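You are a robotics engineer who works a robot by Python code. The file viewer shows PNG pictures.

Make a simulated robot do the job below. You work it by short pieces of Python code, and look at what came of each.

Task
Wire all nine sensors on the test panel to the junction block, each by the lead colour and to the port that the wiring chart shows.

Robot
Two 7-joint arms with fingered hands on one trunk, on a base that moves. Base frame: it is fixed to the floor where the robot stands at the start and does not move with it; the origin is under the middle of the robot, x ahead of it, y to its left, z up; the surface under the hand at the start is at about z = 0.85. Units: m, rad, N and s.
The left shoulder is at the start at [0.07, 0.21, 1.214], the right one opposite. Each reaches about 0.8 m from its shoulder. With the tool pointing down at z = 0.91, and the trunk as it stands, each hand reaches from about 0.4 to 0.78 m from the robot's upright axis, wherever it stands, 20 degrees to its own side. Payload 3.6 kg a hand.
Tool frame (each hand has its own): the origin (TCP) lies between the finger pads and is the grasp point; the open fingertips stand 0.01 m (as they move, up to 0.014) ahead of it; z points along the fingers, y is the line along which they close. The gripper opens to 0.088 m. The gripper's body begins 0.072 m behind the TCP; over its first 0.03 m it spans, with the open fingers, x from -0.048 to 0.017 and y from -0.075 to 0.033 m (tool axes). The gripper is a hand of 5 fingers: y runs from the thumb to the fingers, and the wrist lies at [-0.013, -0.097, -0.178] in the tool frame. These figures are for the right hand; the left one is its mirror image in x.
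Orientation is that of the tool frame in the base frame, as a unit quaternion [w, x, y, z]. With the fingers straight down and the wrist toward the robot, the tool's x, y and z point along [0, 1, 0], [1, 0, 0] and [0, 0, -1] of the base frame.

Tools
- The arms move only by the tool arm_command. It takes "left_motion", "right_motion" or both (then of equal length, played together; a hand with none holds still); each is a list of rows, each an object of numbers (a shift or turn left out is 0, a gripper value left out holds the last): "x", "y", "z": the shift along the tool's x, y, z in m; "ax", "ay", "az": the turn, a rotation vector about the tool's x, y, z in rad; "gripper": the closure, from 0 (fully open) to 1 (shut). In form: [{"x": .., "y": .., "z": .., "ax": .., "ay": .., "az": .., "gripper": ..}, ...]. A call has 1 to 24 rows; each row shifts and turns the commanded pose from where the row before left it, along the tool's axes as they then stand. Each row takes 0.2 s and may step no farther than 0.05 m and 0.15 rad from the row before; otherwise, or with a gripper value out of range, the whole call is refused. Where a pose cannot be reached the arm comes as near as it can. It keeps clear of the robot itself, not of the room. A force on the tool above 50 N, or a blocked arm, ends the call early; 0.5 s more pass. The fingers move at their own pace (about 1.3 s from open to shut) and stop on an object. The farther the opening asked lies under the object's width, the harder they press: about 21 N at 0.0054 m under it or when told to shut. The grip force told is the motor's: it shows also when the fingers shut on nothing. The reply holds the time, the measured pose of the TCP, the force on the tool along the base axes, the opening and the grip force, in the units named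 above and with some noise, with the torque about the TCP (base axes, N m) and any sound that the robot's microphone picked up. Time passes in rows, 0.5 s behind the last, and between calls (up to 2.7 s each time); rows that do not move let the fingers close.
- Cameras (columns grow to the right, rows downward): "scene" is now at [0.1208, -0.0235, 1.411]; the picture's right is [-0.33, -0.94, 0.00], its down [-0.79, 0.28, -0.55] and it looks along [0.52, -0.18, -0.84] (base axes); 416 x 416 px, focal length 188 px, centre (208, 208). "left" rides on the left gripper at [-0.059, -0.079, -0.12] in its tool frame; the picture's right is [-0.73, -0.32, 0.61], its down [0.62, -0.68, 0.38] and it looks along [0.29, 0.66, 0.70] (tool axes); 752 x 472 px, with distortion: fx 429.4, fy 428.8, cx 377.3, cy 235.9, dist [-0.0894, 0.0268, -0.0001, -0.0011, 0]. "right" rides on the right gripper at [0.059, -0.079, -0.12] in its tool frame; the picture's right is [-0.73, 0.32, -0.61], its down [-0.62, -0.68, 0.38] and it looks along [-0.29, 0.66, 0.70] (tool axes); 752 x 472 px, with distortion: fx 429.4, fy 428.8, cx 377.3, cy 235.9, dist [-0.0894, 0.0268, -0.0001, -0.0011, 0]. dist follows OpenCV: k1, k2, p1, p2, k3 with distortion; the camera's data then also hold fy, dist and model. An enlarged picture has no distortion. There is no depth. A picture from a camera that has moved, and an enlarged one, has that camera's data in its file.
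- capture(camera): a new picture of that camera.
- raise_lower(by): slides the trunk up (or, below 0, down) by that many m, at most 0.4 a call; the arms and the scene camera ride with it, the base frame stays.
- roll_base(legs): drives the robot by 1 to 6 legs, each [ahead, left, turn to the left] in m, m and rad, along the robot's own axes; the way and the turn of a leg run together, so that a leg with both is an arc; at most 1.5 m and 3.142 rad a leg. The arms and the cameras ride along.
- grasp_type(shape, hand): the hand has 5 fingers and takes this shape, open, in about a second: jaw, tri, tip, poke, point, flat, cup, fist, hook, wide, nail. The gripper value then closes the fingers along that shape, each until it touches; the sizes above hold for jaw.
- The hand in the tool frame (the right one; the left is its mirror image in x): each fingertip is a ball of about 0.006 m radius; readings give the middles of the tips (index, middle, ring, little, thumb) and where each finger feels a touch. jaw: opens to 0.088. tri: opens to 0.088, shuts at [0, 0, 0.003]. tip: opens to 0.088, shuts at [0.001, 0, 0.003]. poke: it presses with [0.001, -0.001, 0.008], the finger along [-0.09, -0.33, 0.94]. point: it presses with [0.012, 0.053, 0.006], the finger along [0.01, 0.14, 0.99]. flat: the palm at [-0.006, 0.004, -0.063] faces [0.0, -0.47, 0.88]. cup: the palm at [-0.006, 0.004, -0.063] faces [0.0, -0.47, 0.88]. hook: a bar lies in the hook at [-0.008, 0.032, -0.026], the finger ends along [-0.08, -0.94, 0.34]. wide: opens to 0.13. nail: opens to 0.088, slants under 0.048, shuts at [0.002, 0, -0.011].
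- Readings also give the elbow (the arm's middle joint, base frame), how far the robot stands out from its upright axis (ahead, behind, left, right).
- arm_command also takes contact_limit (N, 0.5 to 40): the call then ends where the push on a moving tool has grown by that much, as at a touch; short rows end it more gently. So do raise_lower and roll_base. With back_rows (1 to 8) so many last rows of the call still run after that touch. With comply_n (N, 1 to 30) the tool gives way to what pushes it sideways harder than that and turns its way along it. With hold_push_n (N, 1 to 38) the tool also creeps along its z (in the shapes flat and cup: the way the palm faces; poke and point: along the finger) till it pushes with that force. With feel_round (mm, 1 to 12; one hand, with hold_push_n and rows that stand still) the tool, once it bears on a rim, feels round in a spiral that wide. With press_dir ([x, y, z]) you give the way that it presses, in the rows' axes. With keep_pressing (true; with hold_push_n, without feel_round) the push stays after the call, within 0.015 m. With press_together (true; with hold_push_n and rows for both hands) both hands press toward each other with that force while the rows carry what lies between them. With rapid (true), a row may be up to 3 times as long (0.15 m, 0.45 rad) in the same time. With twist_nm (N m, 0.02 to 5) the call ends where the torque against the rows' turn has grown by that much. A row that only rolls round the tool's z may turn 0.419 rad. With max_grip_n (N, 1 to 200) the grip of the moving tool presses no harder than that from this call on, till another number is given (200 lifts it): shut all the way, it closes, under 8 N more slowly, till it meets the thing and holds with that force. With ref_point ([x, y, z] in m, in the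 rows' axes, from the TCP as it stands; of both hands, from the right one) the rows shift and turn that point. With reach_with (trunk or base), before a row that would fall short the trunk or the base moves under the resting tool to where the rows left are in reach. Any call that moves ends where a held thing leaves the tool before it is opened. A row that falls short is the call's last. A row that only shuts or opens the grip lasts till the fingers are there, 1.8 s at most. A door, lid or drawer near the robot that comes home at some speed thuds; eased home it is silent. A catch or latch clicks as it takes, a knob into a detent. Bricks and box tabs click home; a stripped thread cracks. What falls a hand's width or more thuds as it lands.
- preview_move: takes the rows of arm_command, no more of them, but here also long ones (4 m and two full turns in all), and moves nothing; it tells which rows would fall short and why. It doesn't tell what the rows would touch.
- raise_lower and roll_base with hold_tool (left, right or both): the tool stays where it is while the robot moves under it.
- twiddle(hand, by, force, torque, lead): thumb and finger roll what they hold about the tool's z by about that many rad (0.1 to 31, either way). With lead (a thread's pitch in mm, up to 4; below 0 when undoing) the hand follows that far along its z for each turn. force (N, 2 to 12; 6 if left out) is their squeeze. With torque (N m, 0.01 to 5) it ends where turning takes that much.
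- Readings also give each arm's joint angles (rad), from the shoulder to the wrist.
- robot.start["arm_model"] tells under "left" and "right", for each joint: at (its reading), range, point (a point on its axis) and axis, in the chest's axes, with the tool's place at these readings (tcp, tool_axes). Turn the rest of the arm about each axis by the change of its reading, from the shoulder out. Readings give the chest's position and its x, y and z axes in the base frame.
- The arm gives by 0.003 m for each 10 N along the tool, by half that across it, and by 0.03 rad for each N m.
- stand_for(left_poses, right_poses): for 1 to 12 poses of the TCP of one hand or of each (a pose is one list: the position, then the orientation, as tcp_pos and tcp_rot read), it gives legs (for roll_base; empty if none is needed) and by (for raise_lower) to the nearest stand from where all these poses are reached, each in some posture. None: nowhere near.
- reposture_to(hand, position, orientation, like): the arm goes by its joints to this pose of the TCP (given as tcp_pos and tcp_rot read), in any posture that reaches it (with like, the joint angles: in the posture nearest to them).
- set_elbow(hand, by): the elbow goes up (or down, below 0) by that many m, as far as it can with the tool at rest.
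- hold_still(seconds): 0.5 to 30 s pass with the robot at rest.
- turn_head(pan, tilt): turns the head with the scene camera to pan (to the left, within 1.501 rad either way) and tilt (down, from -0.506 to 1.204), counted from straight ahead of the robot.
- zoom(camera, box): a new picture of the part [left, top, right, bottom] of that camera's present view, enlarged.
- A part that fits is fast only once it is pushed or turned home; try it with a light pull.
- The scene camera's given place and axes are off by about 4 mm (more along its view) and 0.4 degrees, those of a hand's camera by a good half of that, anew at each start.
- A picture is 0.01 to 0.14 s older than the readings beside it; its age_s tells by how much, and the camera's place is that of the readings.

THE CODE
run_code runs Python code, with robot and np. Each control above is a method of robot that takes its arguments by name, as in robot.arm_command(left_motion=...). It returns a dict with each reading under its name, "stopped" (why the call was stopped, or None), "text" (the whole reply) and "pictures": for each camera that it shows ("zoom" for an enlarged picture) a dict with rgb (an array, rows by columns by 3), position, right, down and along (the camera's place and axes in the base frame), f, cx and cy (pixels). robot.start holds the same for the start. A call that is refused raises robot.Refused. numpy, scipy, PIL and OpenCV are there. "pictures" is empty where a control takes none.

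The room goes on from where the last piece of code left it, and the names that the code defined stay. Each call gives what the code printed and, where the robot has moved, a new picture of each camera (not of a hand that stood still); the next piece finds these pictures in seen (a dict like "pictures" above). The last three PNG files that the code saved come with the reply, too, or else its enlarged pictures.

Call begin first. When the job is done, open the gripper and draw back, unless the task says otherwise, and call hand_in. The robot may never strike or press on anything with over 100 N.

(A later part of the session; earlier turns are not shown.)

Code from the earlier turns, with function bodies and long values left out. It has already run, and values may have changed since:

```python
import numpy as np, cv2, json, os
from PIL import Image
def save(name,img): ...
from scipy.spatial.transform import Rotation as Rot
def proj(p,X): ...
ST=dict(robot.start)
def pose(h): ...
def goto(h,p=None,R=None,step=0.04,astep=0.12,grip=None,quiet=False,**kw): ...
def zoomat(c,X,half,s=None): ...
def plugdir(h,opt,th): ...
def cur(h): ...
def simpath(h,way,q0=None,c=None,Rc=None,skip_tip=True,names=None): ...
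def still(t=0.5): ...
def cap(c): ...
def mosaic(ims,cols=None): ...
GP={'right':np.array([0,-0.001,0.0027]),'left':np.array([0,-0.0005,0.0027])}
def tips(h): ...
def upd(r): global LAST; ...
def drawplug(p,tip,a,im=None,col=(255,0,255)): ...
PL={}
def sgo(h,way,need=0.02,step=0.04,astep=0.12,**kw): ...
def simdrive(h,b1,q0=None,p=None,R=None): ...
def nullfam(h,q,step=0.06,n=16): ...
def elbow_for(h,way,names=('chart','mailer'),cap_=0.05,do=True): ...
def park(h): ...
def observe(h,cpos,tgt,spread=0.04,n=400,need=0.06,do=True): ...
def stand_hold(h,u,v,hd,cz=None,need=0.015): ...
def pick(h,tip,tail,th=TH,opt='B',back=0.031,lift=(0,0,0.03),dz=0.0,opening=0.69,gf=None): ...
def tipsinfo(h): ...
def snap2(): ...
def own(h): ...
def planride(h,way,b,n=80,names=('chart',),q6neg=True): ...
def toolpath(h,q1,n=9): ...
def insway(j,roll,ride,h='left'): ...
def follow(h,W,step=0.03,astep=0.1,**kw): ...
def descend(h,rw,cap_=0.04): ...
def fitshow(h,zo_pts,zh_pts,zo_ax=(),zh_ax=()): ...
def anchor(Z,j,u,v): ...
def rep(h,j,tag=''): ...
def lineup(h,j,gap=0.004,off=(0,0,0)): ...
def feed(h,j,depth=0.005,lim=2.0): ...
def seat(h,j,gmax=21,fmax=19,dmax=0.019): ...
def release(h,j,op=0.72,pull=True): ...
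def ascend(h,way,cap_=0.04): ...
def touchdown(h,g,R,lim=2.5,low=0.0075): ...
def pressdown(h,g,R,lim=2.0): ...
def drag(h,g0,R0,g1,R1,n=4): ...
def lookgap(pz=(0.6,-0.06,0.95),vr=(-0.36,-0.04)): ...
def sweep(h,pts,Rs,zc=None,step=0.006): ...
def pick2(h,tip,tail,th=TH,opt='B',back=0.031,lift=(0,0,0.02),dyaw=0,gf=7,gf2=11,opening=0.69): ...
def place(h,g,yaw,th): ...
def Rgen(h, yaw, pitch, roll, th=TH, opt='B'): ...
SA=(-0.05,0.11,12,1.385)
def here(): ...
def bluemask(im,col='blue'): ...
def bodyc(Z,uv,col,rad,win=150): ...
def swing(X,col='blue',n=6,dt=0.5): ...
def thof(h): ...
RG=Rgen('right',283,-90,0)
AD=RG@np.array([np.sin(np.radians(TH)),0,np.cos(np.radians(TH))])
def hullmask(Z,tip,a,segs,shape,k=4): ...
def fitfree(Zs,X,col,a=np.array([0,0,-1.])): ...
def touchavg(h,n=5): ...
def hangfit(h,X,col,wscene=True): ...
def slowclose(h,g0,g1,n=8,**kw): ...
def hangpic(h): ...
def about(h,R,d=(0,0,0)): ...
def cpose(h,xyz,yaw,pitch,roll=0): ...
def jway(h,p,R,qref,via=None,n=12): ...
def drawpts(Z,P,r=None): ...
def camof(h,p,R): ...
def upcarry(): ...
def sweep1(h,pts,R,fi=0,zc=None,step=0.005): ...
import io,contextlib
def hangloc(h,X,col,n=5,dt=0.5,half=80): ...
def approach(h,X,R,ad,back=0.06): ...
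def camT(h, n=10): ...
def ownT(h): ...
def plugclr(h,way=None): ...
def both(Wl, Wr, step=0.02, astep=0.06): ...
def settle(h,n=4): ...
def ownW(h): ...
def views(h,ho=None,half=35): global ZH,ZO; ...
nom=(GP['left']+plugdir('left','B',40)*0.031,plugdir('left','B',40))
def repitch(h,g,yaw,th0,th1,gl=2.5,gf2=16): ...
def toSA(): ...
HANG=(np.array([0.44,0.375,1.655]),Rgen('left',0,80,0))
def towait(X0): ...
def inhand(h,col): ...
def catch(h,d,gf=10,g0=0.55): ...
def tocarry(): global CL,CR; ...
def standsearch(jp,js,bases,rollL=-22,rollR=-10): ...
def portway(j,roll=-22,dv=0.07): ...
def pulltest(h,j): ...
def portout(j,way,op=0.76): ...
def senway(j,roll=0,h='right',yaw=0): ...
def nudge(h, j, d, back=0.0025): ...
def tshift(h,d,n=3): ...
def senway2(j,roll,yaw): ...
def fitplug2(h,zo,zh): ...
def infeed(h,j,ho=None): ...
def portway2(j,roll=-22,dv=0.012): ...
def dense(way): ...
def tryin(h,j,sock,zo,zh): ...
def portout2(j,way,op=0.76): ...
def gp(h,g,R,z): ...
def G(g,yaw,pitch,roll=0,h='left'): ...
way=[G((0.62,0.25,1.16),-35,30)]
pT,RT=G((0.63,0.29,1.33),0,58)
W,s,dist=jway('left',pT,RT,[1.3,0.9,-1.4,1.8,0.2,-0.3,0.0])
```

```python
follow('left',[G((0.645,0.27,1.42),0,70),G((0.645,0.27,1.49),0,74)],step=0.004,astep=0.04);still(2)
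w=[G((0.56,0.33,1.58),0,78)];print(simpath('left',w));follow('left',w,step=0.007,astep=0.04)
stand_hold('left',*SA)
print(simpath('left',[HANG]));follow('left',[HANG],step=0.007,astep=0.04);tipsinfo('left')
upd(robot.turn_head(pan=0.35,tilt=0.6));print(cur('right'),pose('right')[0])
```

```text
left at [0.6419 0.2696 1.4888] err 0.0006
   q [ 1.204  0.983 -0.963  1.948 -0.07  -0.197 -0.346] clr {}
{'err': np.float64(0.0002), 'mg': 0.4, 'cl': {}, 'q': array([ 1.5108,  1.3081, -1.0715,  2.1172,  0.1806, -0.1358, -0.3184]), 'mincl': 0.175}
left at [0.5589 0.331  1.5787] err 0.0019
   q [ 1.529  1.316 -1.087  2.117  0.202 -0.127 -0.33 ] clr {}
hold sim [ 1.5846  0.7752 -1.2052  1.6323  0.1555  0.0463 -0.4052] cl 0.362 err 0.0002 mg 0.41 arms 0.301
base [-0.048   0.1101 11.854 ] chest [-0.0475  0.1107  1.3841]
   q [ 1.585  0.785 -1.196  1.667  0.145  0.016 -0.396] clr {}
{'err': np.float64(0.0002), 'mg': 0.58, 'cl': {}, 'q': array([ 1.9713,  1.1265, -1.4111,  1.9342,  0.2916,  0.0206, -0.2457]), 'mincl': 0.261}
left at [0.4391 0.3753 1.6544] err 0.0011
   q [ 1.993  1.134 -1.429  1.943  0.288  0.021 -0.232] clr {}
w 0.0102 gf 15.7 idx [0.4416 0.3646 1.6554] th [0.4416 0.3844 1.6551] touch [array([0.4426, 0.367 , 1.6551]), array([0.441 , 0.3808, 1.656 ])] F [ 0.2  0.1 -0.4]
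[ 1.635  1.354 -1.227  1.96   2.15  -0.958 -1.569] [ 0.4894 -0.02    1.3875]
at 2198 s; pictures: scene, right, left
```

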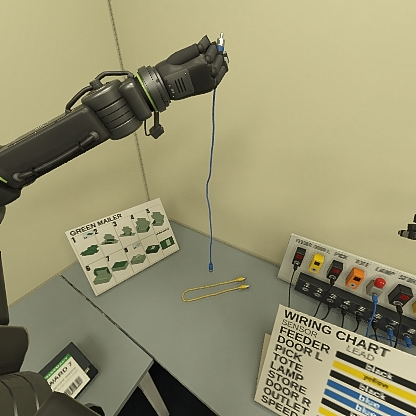

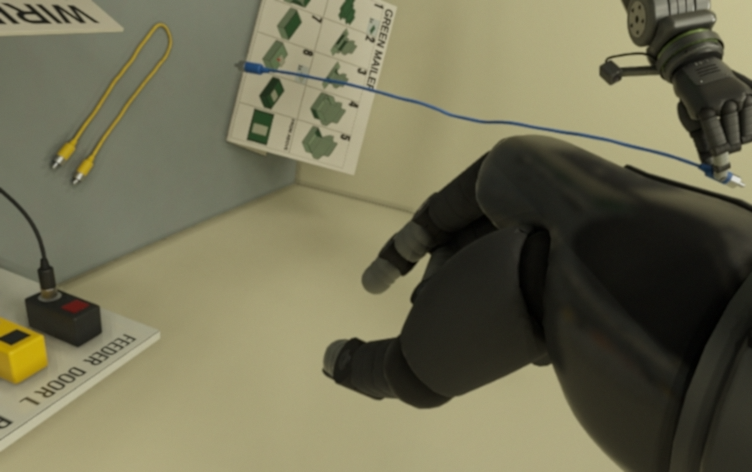

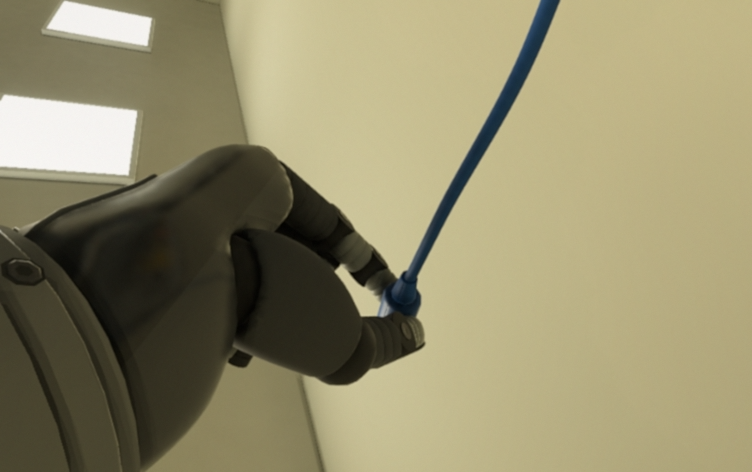

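```python
X0=np.array([0.43,0.378,1.09]);towait(X0);still(12);X1=hangloc('right',X0,'blue')
```

```text
right at [0.4445 0.3175 1.1912] q [0.899, 0.372, -1.047, 1.855, 0.592, -0.979, 1.553]
right at [0.4432 0.3196 1.0928] err 0.0027 0.006 F [-0.4954  0.0676  0.6   ] elbow [ 0.2815 -0.121   1.1731]
   q [ 0.733  0.365 -1.11   1.709  0.45  -0.738  1.524] clr {'chart': (0.022, 30)}
mean [ 218.5046  115.1336 -395.5459] range mm [363459.6 191310.7 661084.6]
at 2225 s; pictures: scene, right, a.png
```

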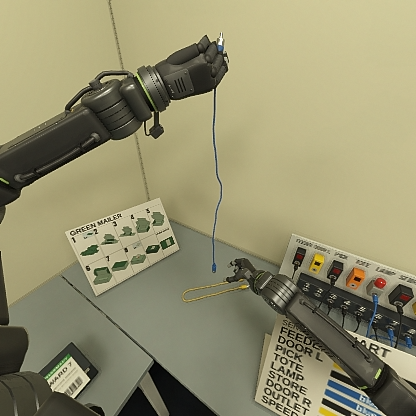

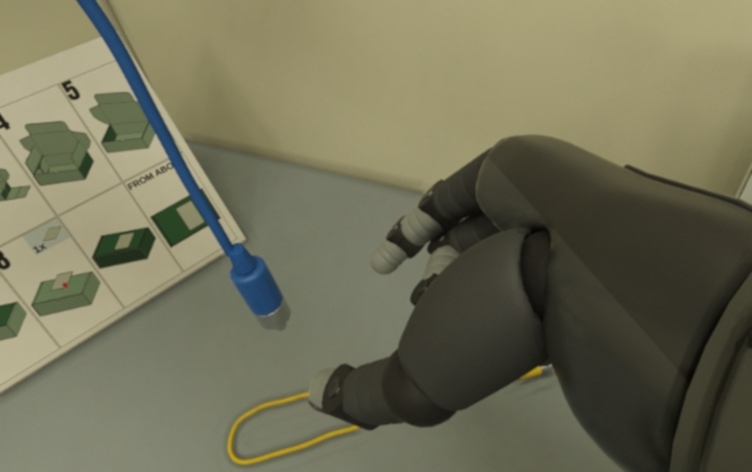

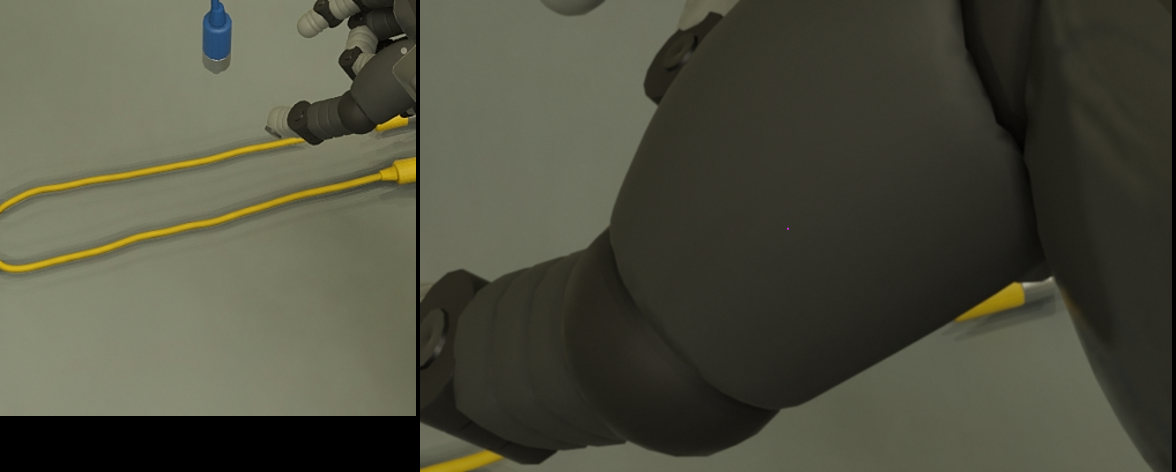

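```python
S=cap('scene');Rr=cap('right');Zs=[zoomat('scene',X0,30),zoomat('right',X0,80)]
for Z in Zs:
    uv=proj(Z,X0).astype(int);print(uv)
save('a.png',mosaic([drawplug(Z,X0+[0,0,-0.030],np.array([0,0,-1.])) for Z in Zs]))
```

```text
[207 208]
[387 230]
at 2228 s; pictures: a.png
```

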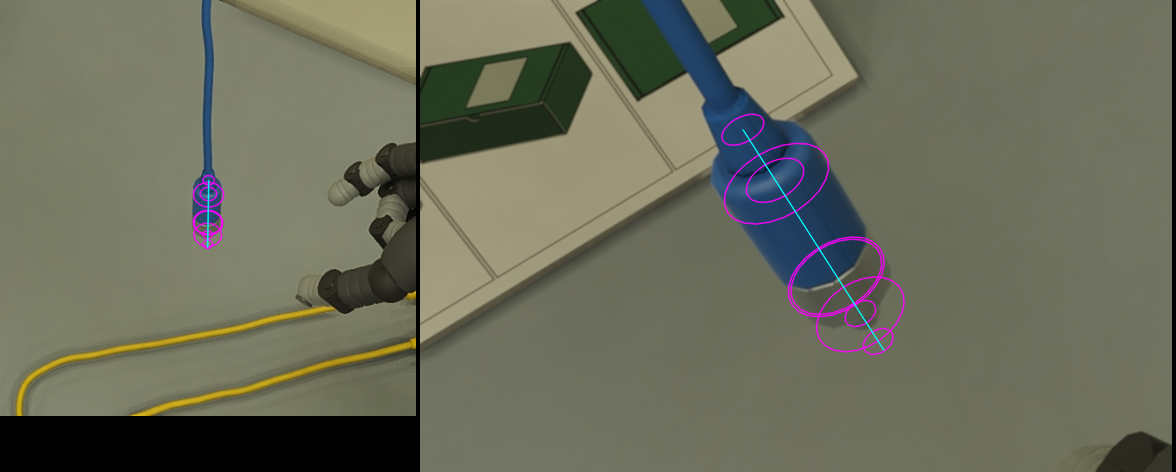

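```python
print(Zs[1]['rgb'][220,380],Zs[0]['rgb'][205,205],Zs[1]['rgb'][400,100])
print([bluemask(Z['rgb'],'blue').mean() for Z in Zs])
```

```text
[33 62 94] [ 39  75 113] [112 115  97]
[np.float64(0.01574634800295858), np.float64(0.06270284890010819)]
at 2228 s; pictures: none, as the robot has not moved
```

```python
X1=hangloc('right',X0+[0,0,0.004],'blue',n=6);assert np.linalg.norm(X1-X0)<0.03
```

```text
mean [0.4307 0.379  1.0953] range mm [0.4 0.3 0.2]
at 2231 s; pictures: scene, a.png
```

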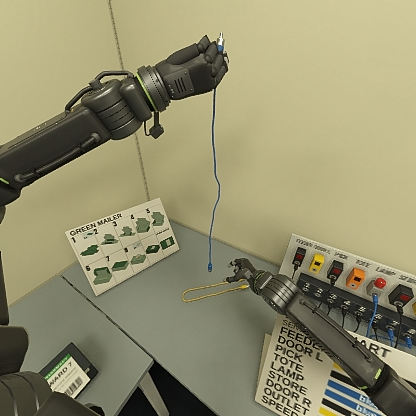

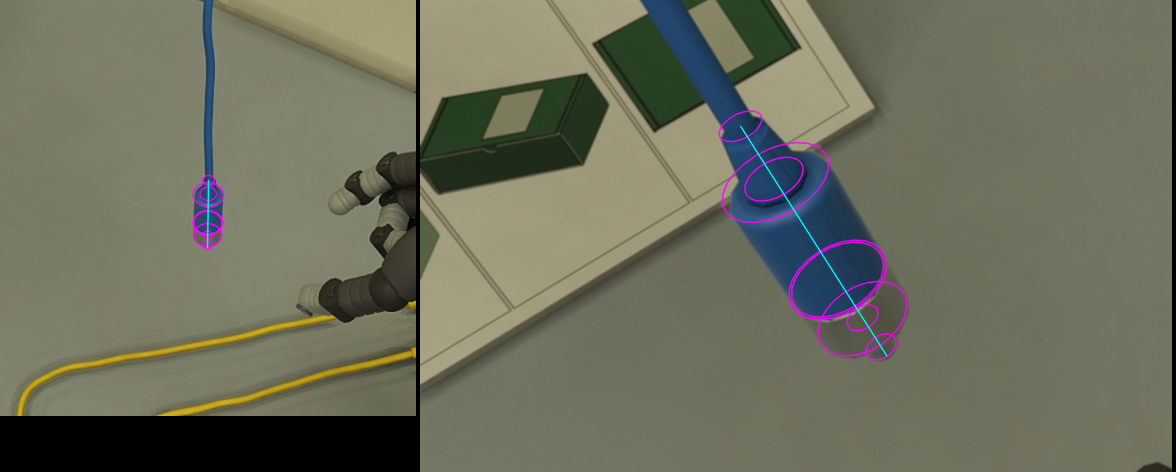

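```python
def RGth(th):
    a0=plugdir('right','B',40);a1=plugdir('right','B',th);w=np.cross(a1,a0);w=w/np.linalg.norm(w)*np.arccos(a0@a1)
    return RG@Rot.from_rotvec(w).as_matrix()
print(RG.T@[0,0,-1.],plugdir('right','B',40));RG2=RGth(46);print(RG2.T@[0,0,-1.])
pg=X1-RG2@GP['right'];print(simpath('right',[(pg-AD*0.05,RG2),(pg,RG2)]))
sgo('right',[(pg-AD*0.055,RG2)],need=0.015,step=0.015)
pg=approach('right',X1,RG2,AD);e,a,dn=inhand('right','blue')
```

```text
[-0.766   0.      0.6428] [-0.766   0.      0.6428]
[-0.6947  0.      0.7193]
{'err': np.float64(0.0), 'mg': 0.52, 'cl': {'chart': 0.034}, 'q': array([ 0.8107,  0.1653, -1.1616,  1.5764,  0.3756, -0.8889,  1.5409]), 'mincl': 0.034}
right at [0.4453 0.3238 1.0973] err 0.0008 0.004 F [ 0.   0.  -0.2] elbow [ 0.2939 -0.1075  1.1846]
   q [ 0.794  0.328 -1.134  1.705  0.447 -0.869  1.506] clr {'chart': (0.042, 30)}
right at [0.4408 0.342  1.0979] err 0.0008 0.004 F [ 0.1846 -0.1261  0.1   ] elbow [ 0.2895 -0.0896  1.1769]
   q [ 0.796  0.272 -1.14   1.67   0.419 -0.887  1.515] clr {'chart': (0.053, 14)}
w 0.0421 gf 0.0 idx [0.4595 0.3847 1.0964] th [0.4042 0.3713 1.0962] touch [None, None] F [ 0.2  0.2 -0.2]
plug centre [-0.0034 -0.0015  0.0091] score 304
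offset mm: along 6.0  y -0.5  outward 2.1
at 2235 s; pictures: scene, right, a.png
```

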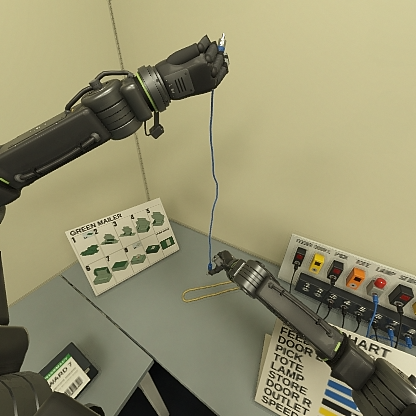

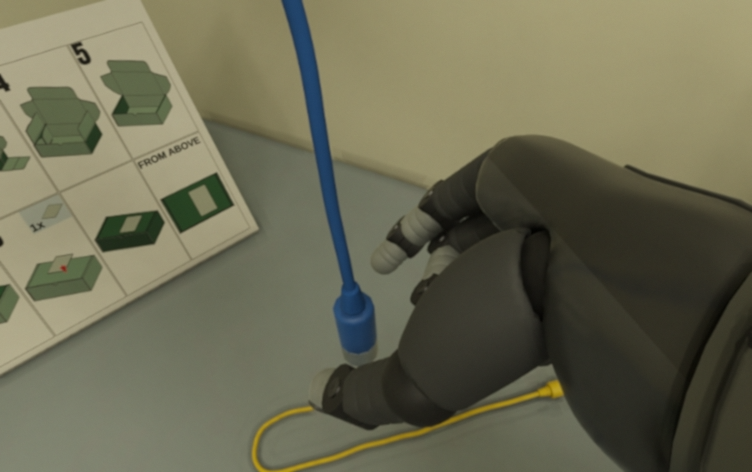

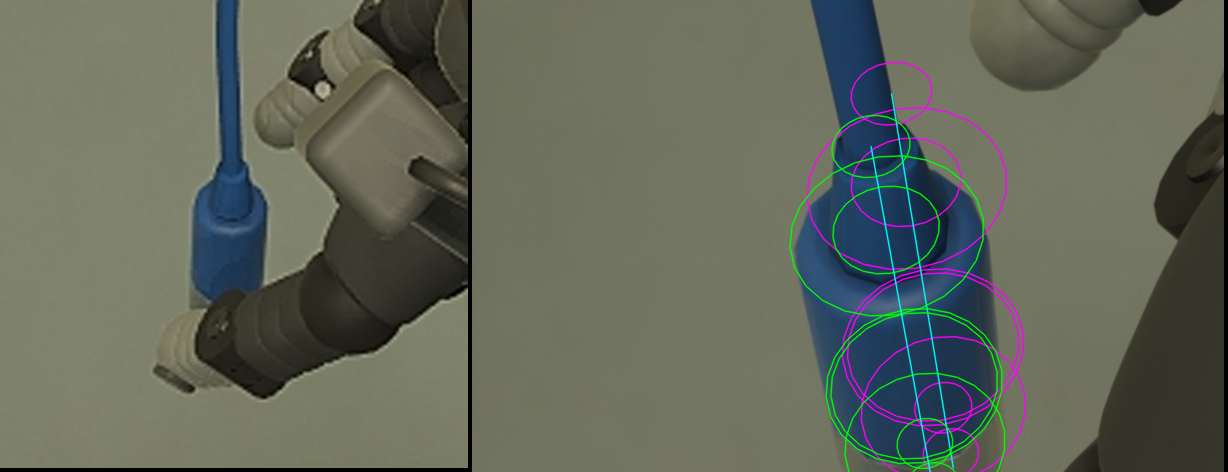

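```python
def inhand2(h,col):
    p,R=pose(h);a=PL[h][1];g=p+R@GP[h];Zs=[zoomat('scene',g,25),ownW(h)]
    X=fitfree(Zs,g+[0,0,-0.002],col);e=R.T@(X-g)-a*0.001;dn=np.array([-np.sign(a[0])*a[2],0,abs(a[0])])
    print('2 views: along %.1f  y %.1f  outward %.1f'%(e@a*1000,e[1]*1000,e@dn*1000))
    ims=[drawplug(Z,X+[0,0,-0.030],np.array([0,0,-1.])) for Z in Zs]
    for t in tips(h)[[0,4]]:
        for Z,im in zip(Zs,ims): cv2.circle(im,tuple(int(x) for x in proj(Z,t)),3,(255,0,0),-1)
    save('a.png',mosaic(ims));return e,a,dn
for k in range(3): still(0.5);e2,a,dn=inhand2('right','blue')
print(tips('right')[[0,4]],tips('left')[[0,4]])
```

```text
plug centre [0.4285 0.3776 1.0974] score 255
2 views: along -1.8  y -2.9  outward 0.6
plug centre [0.4285 0.3777 1.0973] score 252
2 views: along -1.7  y -2.9  outward 0.7
plug centre [0.4285 0.3777 1.0973] score 253
2 views: along -1.7  y -2.9  outward 0.7
[[0.4595 0.3847 1.0963]
 [0.4042 0.3713 1.0961]] [[0.4423 0.3673 1.6542]
 [0.4417 0.3858 1.6543]]
at 2236 s; pictures: scene, a.png
```

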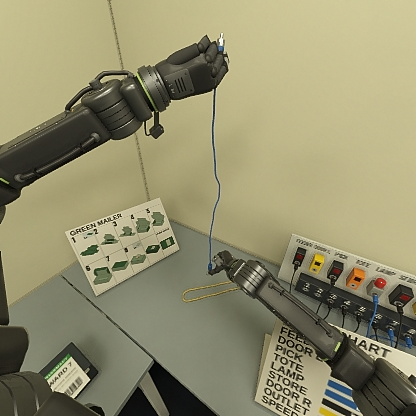

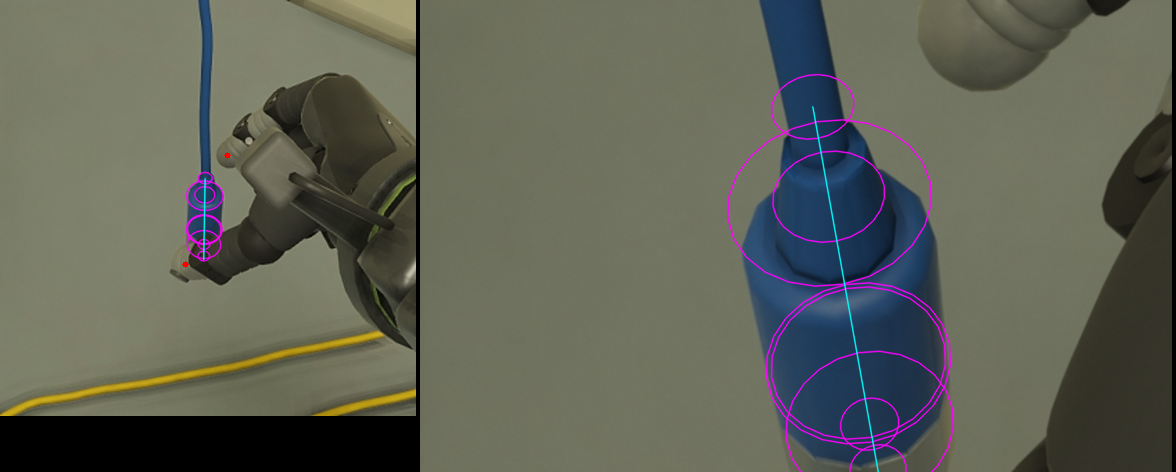

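```python
tshift('right',a*0.004+np.array([0,-0.0017,0])+dn*0.0017);still(1);e2,a,dn=inhand2('right','blue');e,a,dn=inhand('right','blue')
```

```text
plug centre [0.4296 0.3784 1.0944] score 270
2 views: along -3.6  y 0.3  outward -0.1
plug centre [-0.0012 -0.      0.0045] score 317
offset mm: along 1.1  y 1.0  outward 0.4
at 2238 s; pictures: scene, right, a.png
```

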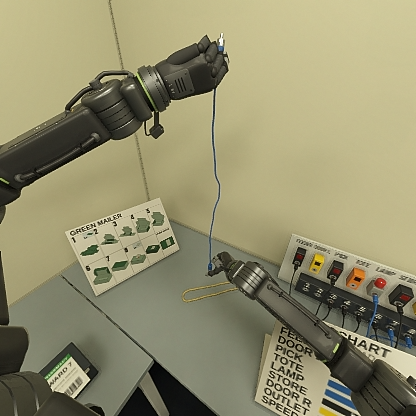

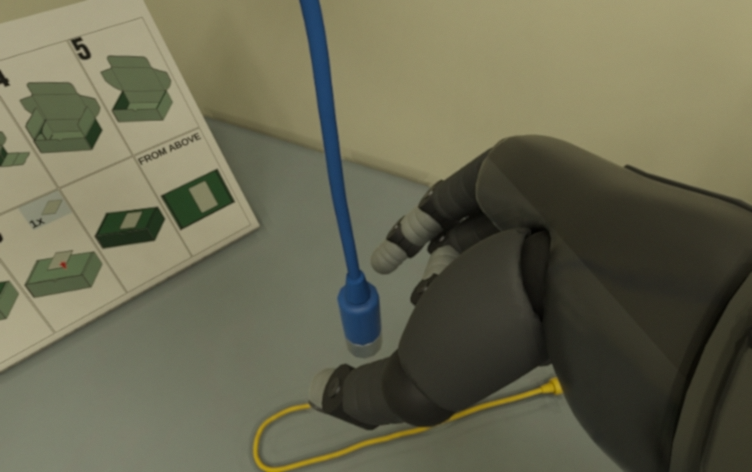

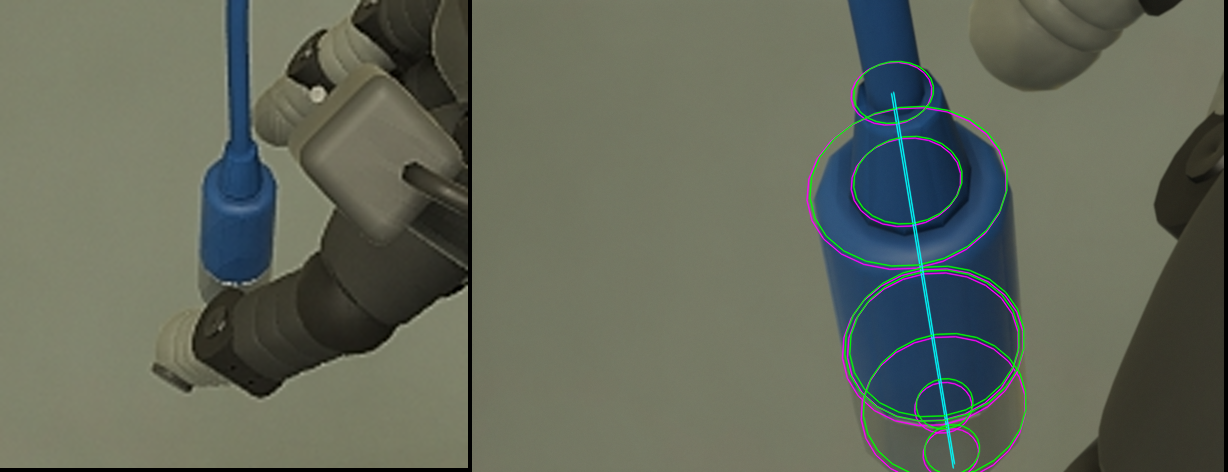

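```python
catch('right',np.zeros(3)+dn*0.0002,gf=10,g0=0.55);A=np.array(Image.open('a.png'));save('b.png',A)
upd(robot.arm_command(right_motion=[{'gripper':1.0},{},{}],max_grip_n=16));still();tipsinfo('right');print(LAST.get('right_touch'),ST['right_fingertips'])
save('a.png',drawplug(ownT('right'),*PL['right']))
```

```text
w 0.0000 gf 9.5 idx [0.4321 0.3814 1.0925] th [0.4271 0.3773 1.0907] touch [None, None] F [-0.2  0.4 -0.1]
w 0.0102 gf 15.6 idx [0.4427 0.3654 1.6553] th [0.4421 0.3858 1.6537] touch [array([0.4425, 0.3686, 1.6551]), array([0.4424, 0.382 , 1.6536])] F [-0.  -0.2  0. ]
w 0.0000 gf 15.8 idx [0.4255 0.3799 1.0953] th [0.4333 0.3747 1.0887] touch [None, None] F [ 0.  -0.   0.1]
None [[0.0033, -0.0049, 0.001], [-0.0078, -0.0033, -0.0414], [-0.0208, -0.0061, -0.0478], [-0.031, -0.0064, -0.0531], [-0.0062, 0.0015, 0.001]]
at 2247 s; pictures: scene, right, b.png, a.png
```

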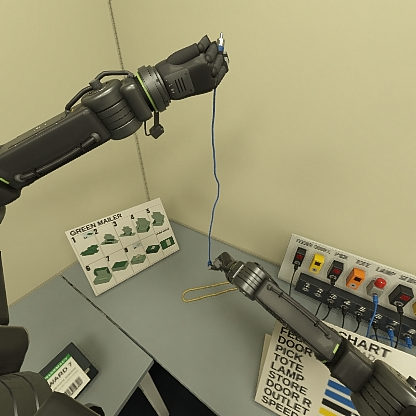

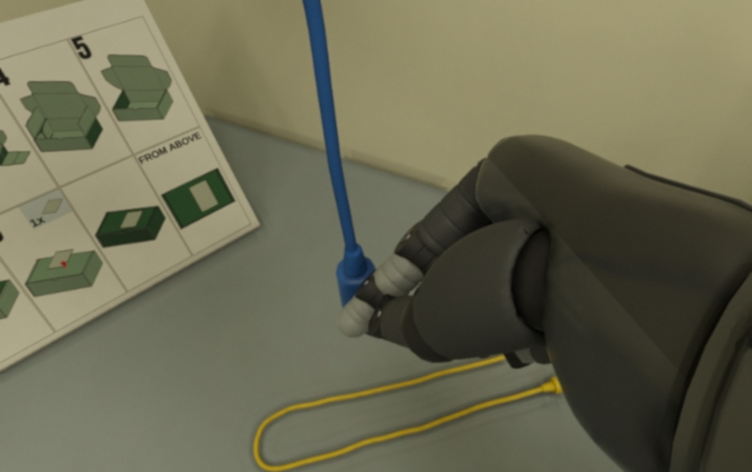

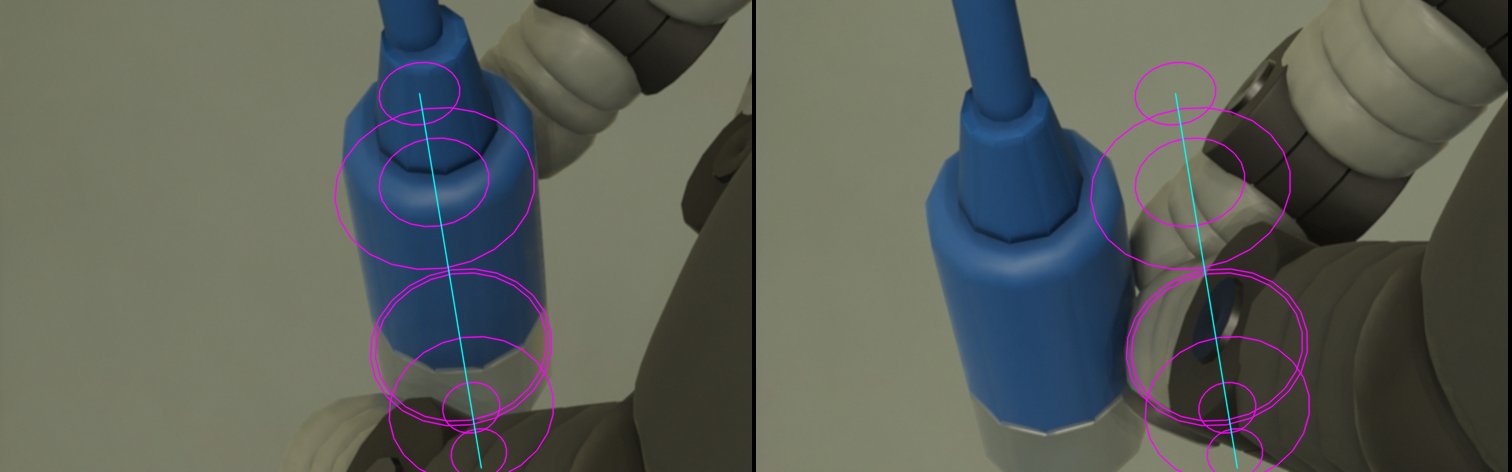

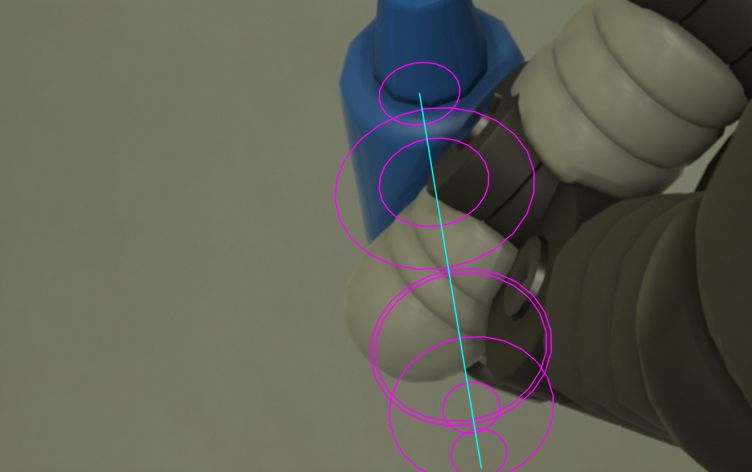

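```python
upd(robot.arm_command(right_motion=[{'gripper':float(g)} for g in np.linspace(0.95,0.6,12)],max_grip_n=10));still(15);tipsinfo('right')
for k in range(4): still(0.5);e,a,dn=inhand('right','blue')
print(tips('left')[[0,4]])
```

```text
w 0.0360 gf 0.1 idx [0.4533 0.3852 1.091 ] th [0.4076 0.3731 1.0926] touch [None, None] F [ 0.1  0.  -0. ]
plug centre [-0.0015  0.0022  0.0053] score 304
offset mm: along 1.9  y 3.2  outward 0.7
plug centre [-0.0014  0.0021  0.0052] score 304
offset mm: along 1.8  y 3.1  outward 0.7
plug centre [-0.0013  0.002   0.005 ] score 308
offset mm: along 1.6  y 3.0  outward 0.6
plug centre [-0.0014  0.0021  0.0051] score 305
offset mm: along 1.7  y 3.1  outward 0.6
[[0.4422 0.3671 1.6552]
 [0.4414 0.3857 1.6557]]
at 2269 s; pictures: scene, right, a.png
```

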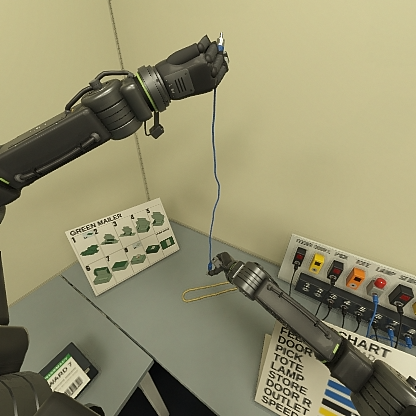

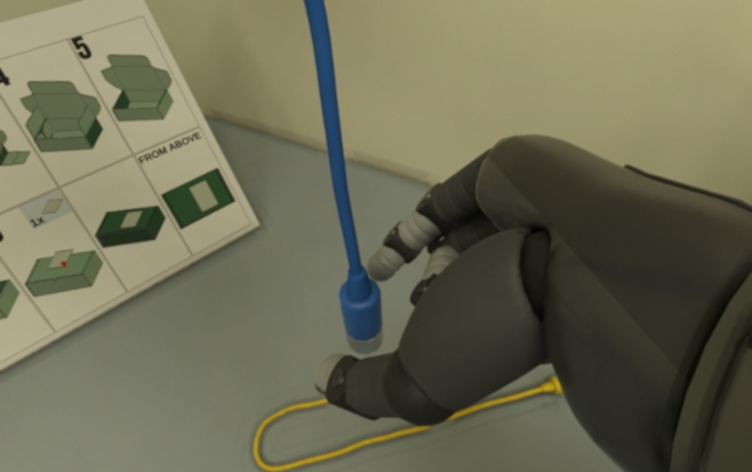

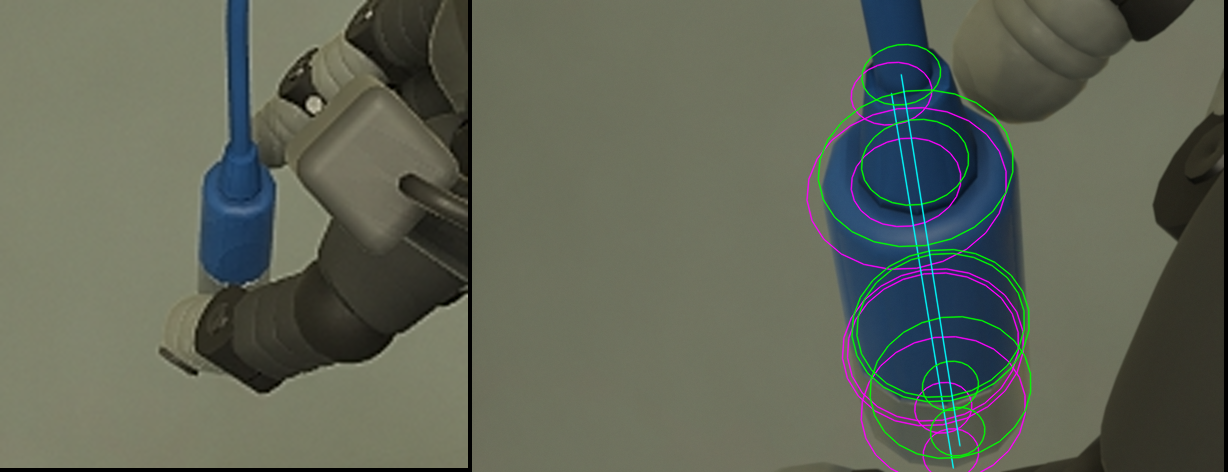

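```python
tshift('right',a*0.001+np.array([0,0.0026,0])+dn*0.0016);still(6)
slowclose('right',0.62,0.73,6);still(6)
for k in range(4): still(0.5);e,a,dn=inhand('right','blue')
tipsinfo('right');print(ST['right_fingertips'])
```

```text
plug centre [-0.0027  0.0013  0.0054] score 304
offset mm: along 2.8  y 2.3  outward -0.1
plug centre [-0.0025  0.001   0.0049] score 307
offset mm: along 2.4  y 2.0  outward -0.3
plug centre [-0.0027  0.0012  0.0053] score 306
offset mm: along 2.7  y 2.2  outward -0.1
plug centre [-0.0025  0.0009  0.0049] score 309
offset mm: along 2.3  y 1.9  outward -0.3
w 0.0235 gf 0.0 idx [0.449  0.3853 1.0904] th [0.4138 0.3771 1.0911] touch [None, None] F [ 0.1 -0.5 -0.2]
[[-0.0005, 0.0176, 0.0032], [-0.0066, -0.0028, -0.0404], [-0.0205, -0.006, -0.0475], [-0.0309, -0.007, -0.0523], [0.0, -0.0186, 0.0026]]
at 2285 s; pictures: scene, right, a.png
```

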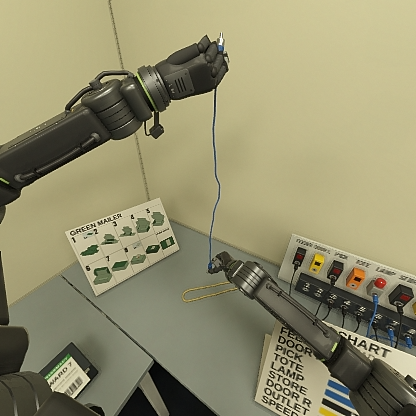

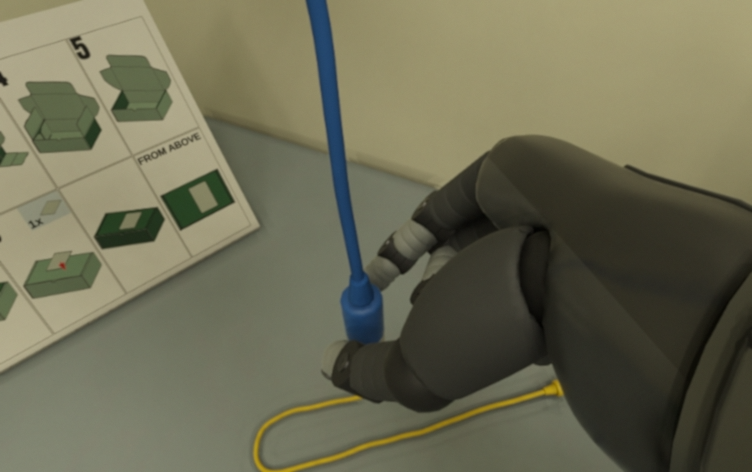

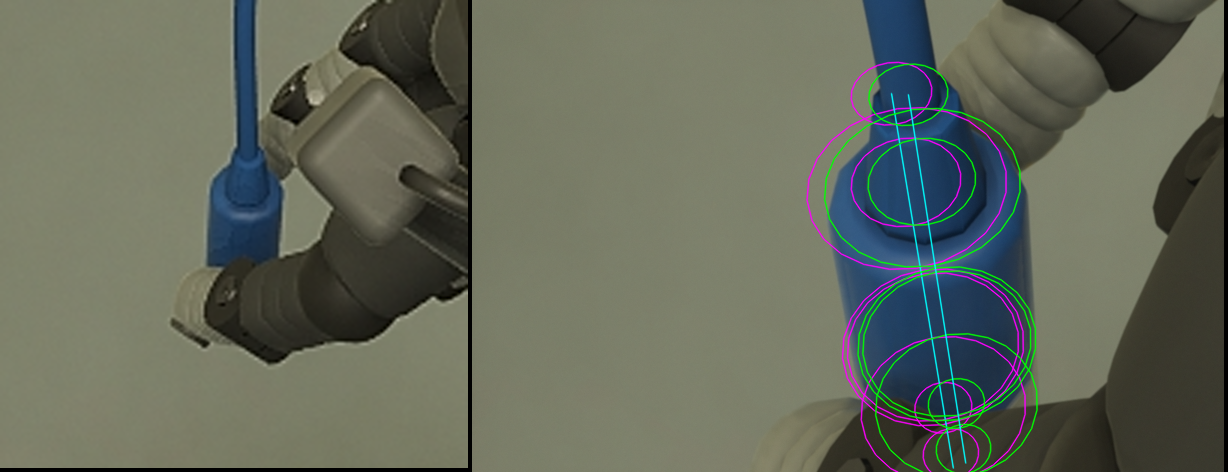

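```python
upd(robot.arm_command(right_motion=[{'gripper':1.0},{},{},{}],max_grip_n=6));still();tipsinfo('right');Z0=ownT('right')
T=LAST.get('right_touch')
if T and T[0] is not None and T[4] is not None:
    upd(robot.arm_command(right_motion=[{'gripper':1.0},{},{}],max_grip_n=11));tipsinfo('right')
print(LAST.get('right_touch'),ST['right_fingertips'])
save('a.png',mosaic([drawplug(Z0,*PL['right']),drawplug(ownT('right'),*PL['right'])]))
```

```text
w 0.0000 gf 4.6 idx [0.4356 0.3834 1.0915] th [0.4272 0.379  1.0909] touch [array([0.4399, 0.3731, 1.1035]), array([0.4281, 0.3674, 1.1048])] F [-0.2 -0.4  0.4]
w 0.0000 gf 10.9 idx [0.4293 0.384  1.0971] th [0.4333 0.3785 1.09  ] touch [array([0.4409, 0.3718, 1.1076]), array([0.4329, 0.3646, 1.1055])] F [ 0.  -0.1  0.1]
[[0.0032, 0.0066, -0.0171], [-0.005, 0.0068, -0.0249], None, None, [-0.0019, -0.0028, -0.0192]] [[0.0064, -0.0019, 0.0005], [-0.0079, -0.0002, -0.0502], [-0.0212, -0.0038, -0.0553], [-0.0317, -0.0041, -0.0593], [-0.003, 0.0007, 0.0013]]
at 2289 s; pictures: scene, right, a.png
```

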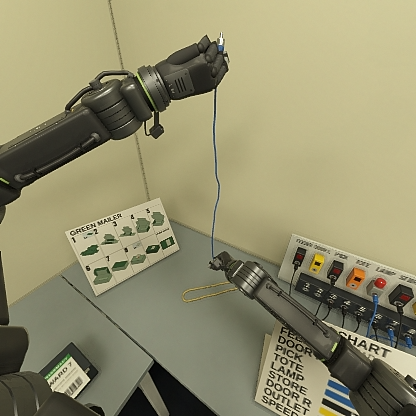

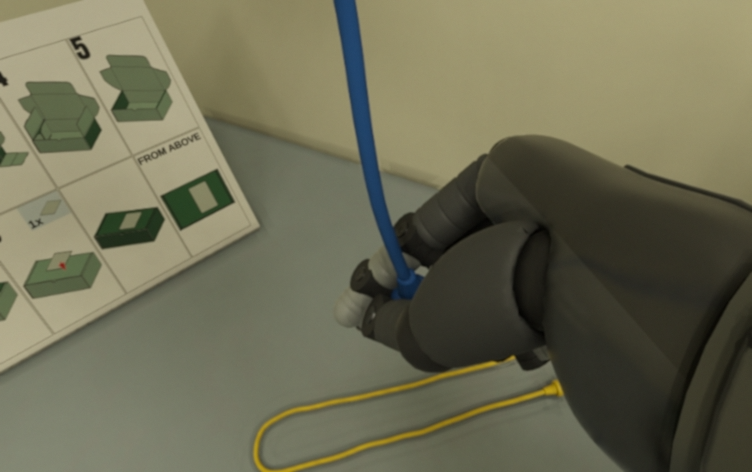

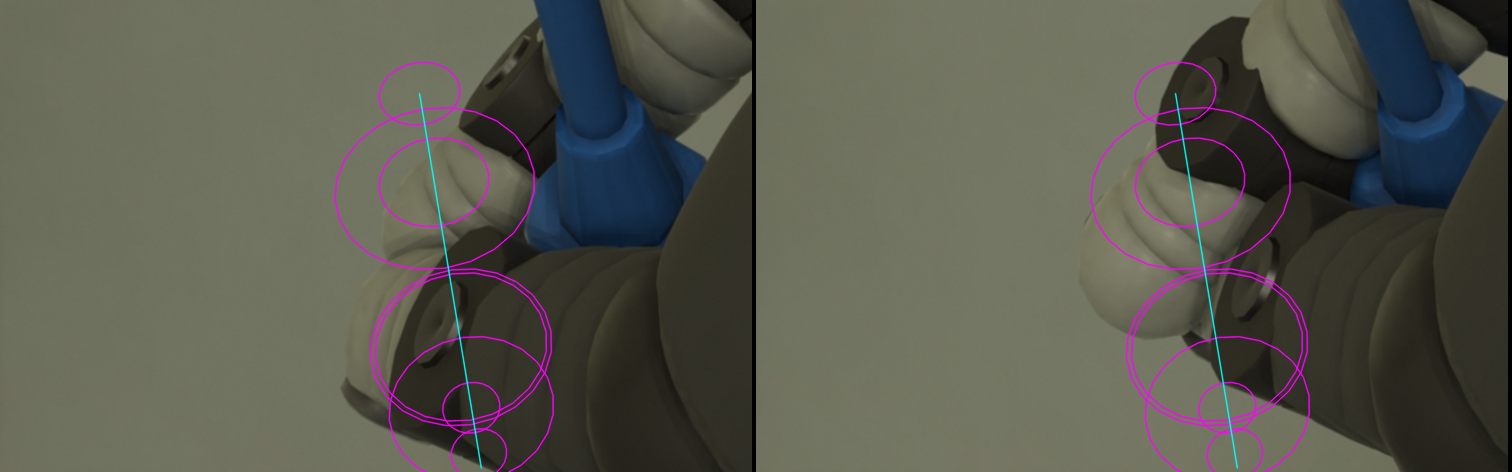

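```python
upd(robot.arm_command(right_motion=[{'gripper':float(g)} for g in np.linspace(0.95,0.55,12)],max_grip_n=10));still(3)
p,R=pose('right');g=p+R@GP['right'];RG2=RGth(41);goto('right',g-RG2@GP['right'],RG2,step=0.003,astep=0.02)
a=RG2.T@np.array([0,0,-1.]);PL['right']=(GP['right']+a*0.031,a)
still(15);tipsinfo('right')
for k in range(3): still(0.5);e,a,dn=inhand('right','blue')
```

```text
right at [0.4324 0.3801 1.0945] err 0.0018 0.006 F [-0.2621 -0.1459  0.3   ] elbow [ 0.2847 -0.0629  1.1709]
w 0.0385 gf 0.1 idx [0.4566 0.3876 1.0917] th [0.4065 0.3759 1.0935] touch [None, None] F [ 0.  0. -0.]
plug centre [-0.0068  0.0003 -0.0027] score 312
offset mm: along 0.6  y 1.3  outward -8.6
plug centre [-0.0048  0.0004  0.0024] score 310
offset mm: along 2.4  y 1.4  outward -3.4
plug centre [-0.0045  0.0001  0.0019] score 318
offset mm: along 1.9  y 1.1  outward -3.6
at 2318 s; pictures: scene, right, a.png
```

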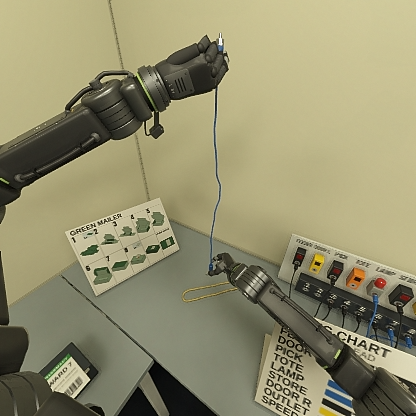

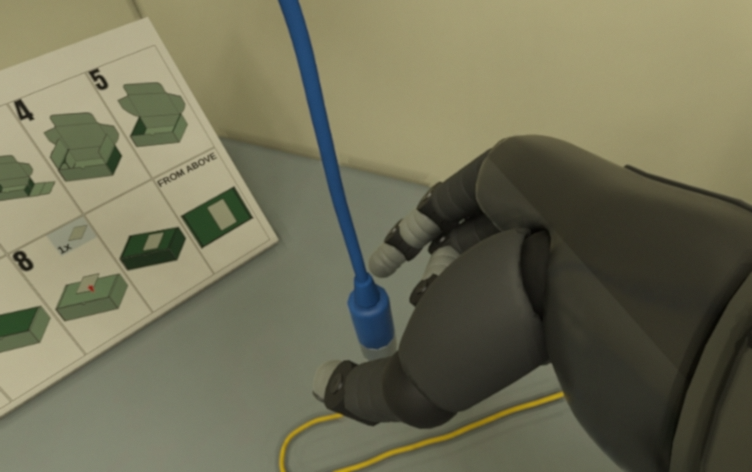

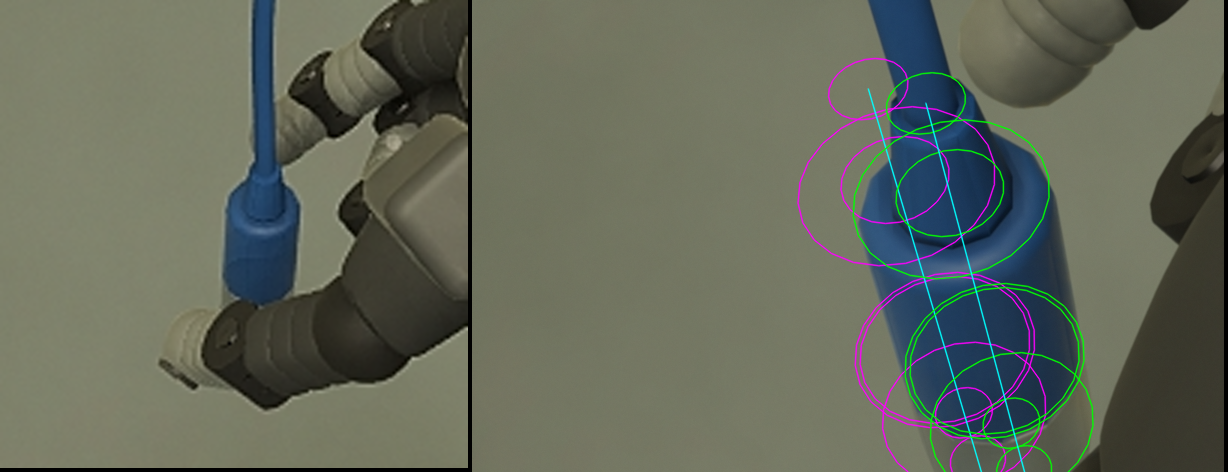

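```python
def track(h,col,n=8,dt=0.5):
    E=[];a=PL[h][1];dn=np.array([-np.sign(a[0])*a[2],0,abs(a[0])]);X=GP[h]+a*0.001
    for k in range(n):
        r=still(dt);Z=ownT(h)
        with contextlib.redirect_stdout(io.StringIO()): Xt=fitfree([Z],X,col,a)
        e=Xt-a*0.001-GP[h];E.append([e@a*1000,e[1]*1000,e@dn*1000]);print(ST.get('time_s'),np.round(E[-1],1))
    save('a.png',drawplug(Z,Xt+a*0.03,a,drawplug(Z,*PL[h]),(0,255,0)))
    return np.array(E),a,dn
E,a,dn=track('right','blue',10)
```

```text
2318.2 [ 1.8  0.7 -4.1]
2318.7 [ 1.8  0.7 -4.1]
2319.2 [ 1.8  0.7 -4.1]
2319.7 [ 1.8  0.7 -4.2]
2320.2 [ 2.1  0.9 -4. ]
2320.7 [ 2.   0.8 -4.1]
2321.2 [ 2.1  0.9 -4.1]
2321.7 [ 1.9  0.8 -4.1]
2322.2 [ 2.2  0.9 -4. ]
2322.7 [ 1.7  0.7 -4.2]
at 2323 s; pictures: scene, a.png
```

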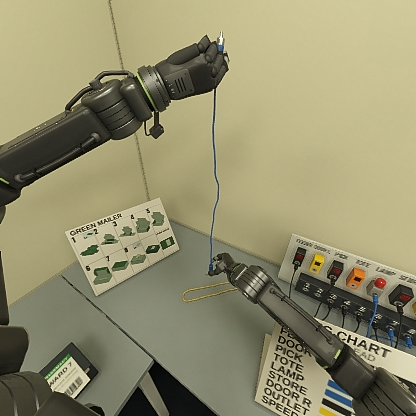

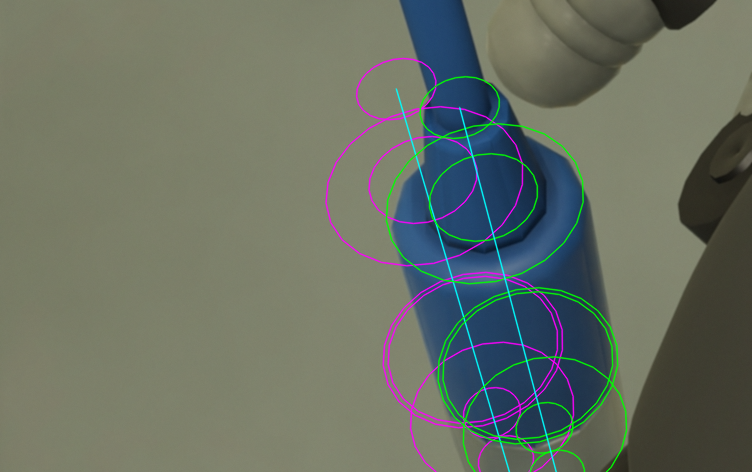

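```python
tshift('right',a*0.0015+np.array([0,0.0007,0])+dn*(-0.0043));still(3)
slowclose('right',0.58,0.73,5);still(3)
E,a,dn=track('right','blue',6)
```

```text
2332.0 [2.6 2.9 4.8]
2332.5 [2.6 2.9 4.9]
2333.0 [2.8 3.  5. ]
2333.5 [2.7 3.  5. ]
2334.0 [2.9 3.1 5. ]
2334.5 [2.6 2.8 4.9]
at 2335 s; pictures: scene, right, a.png
```

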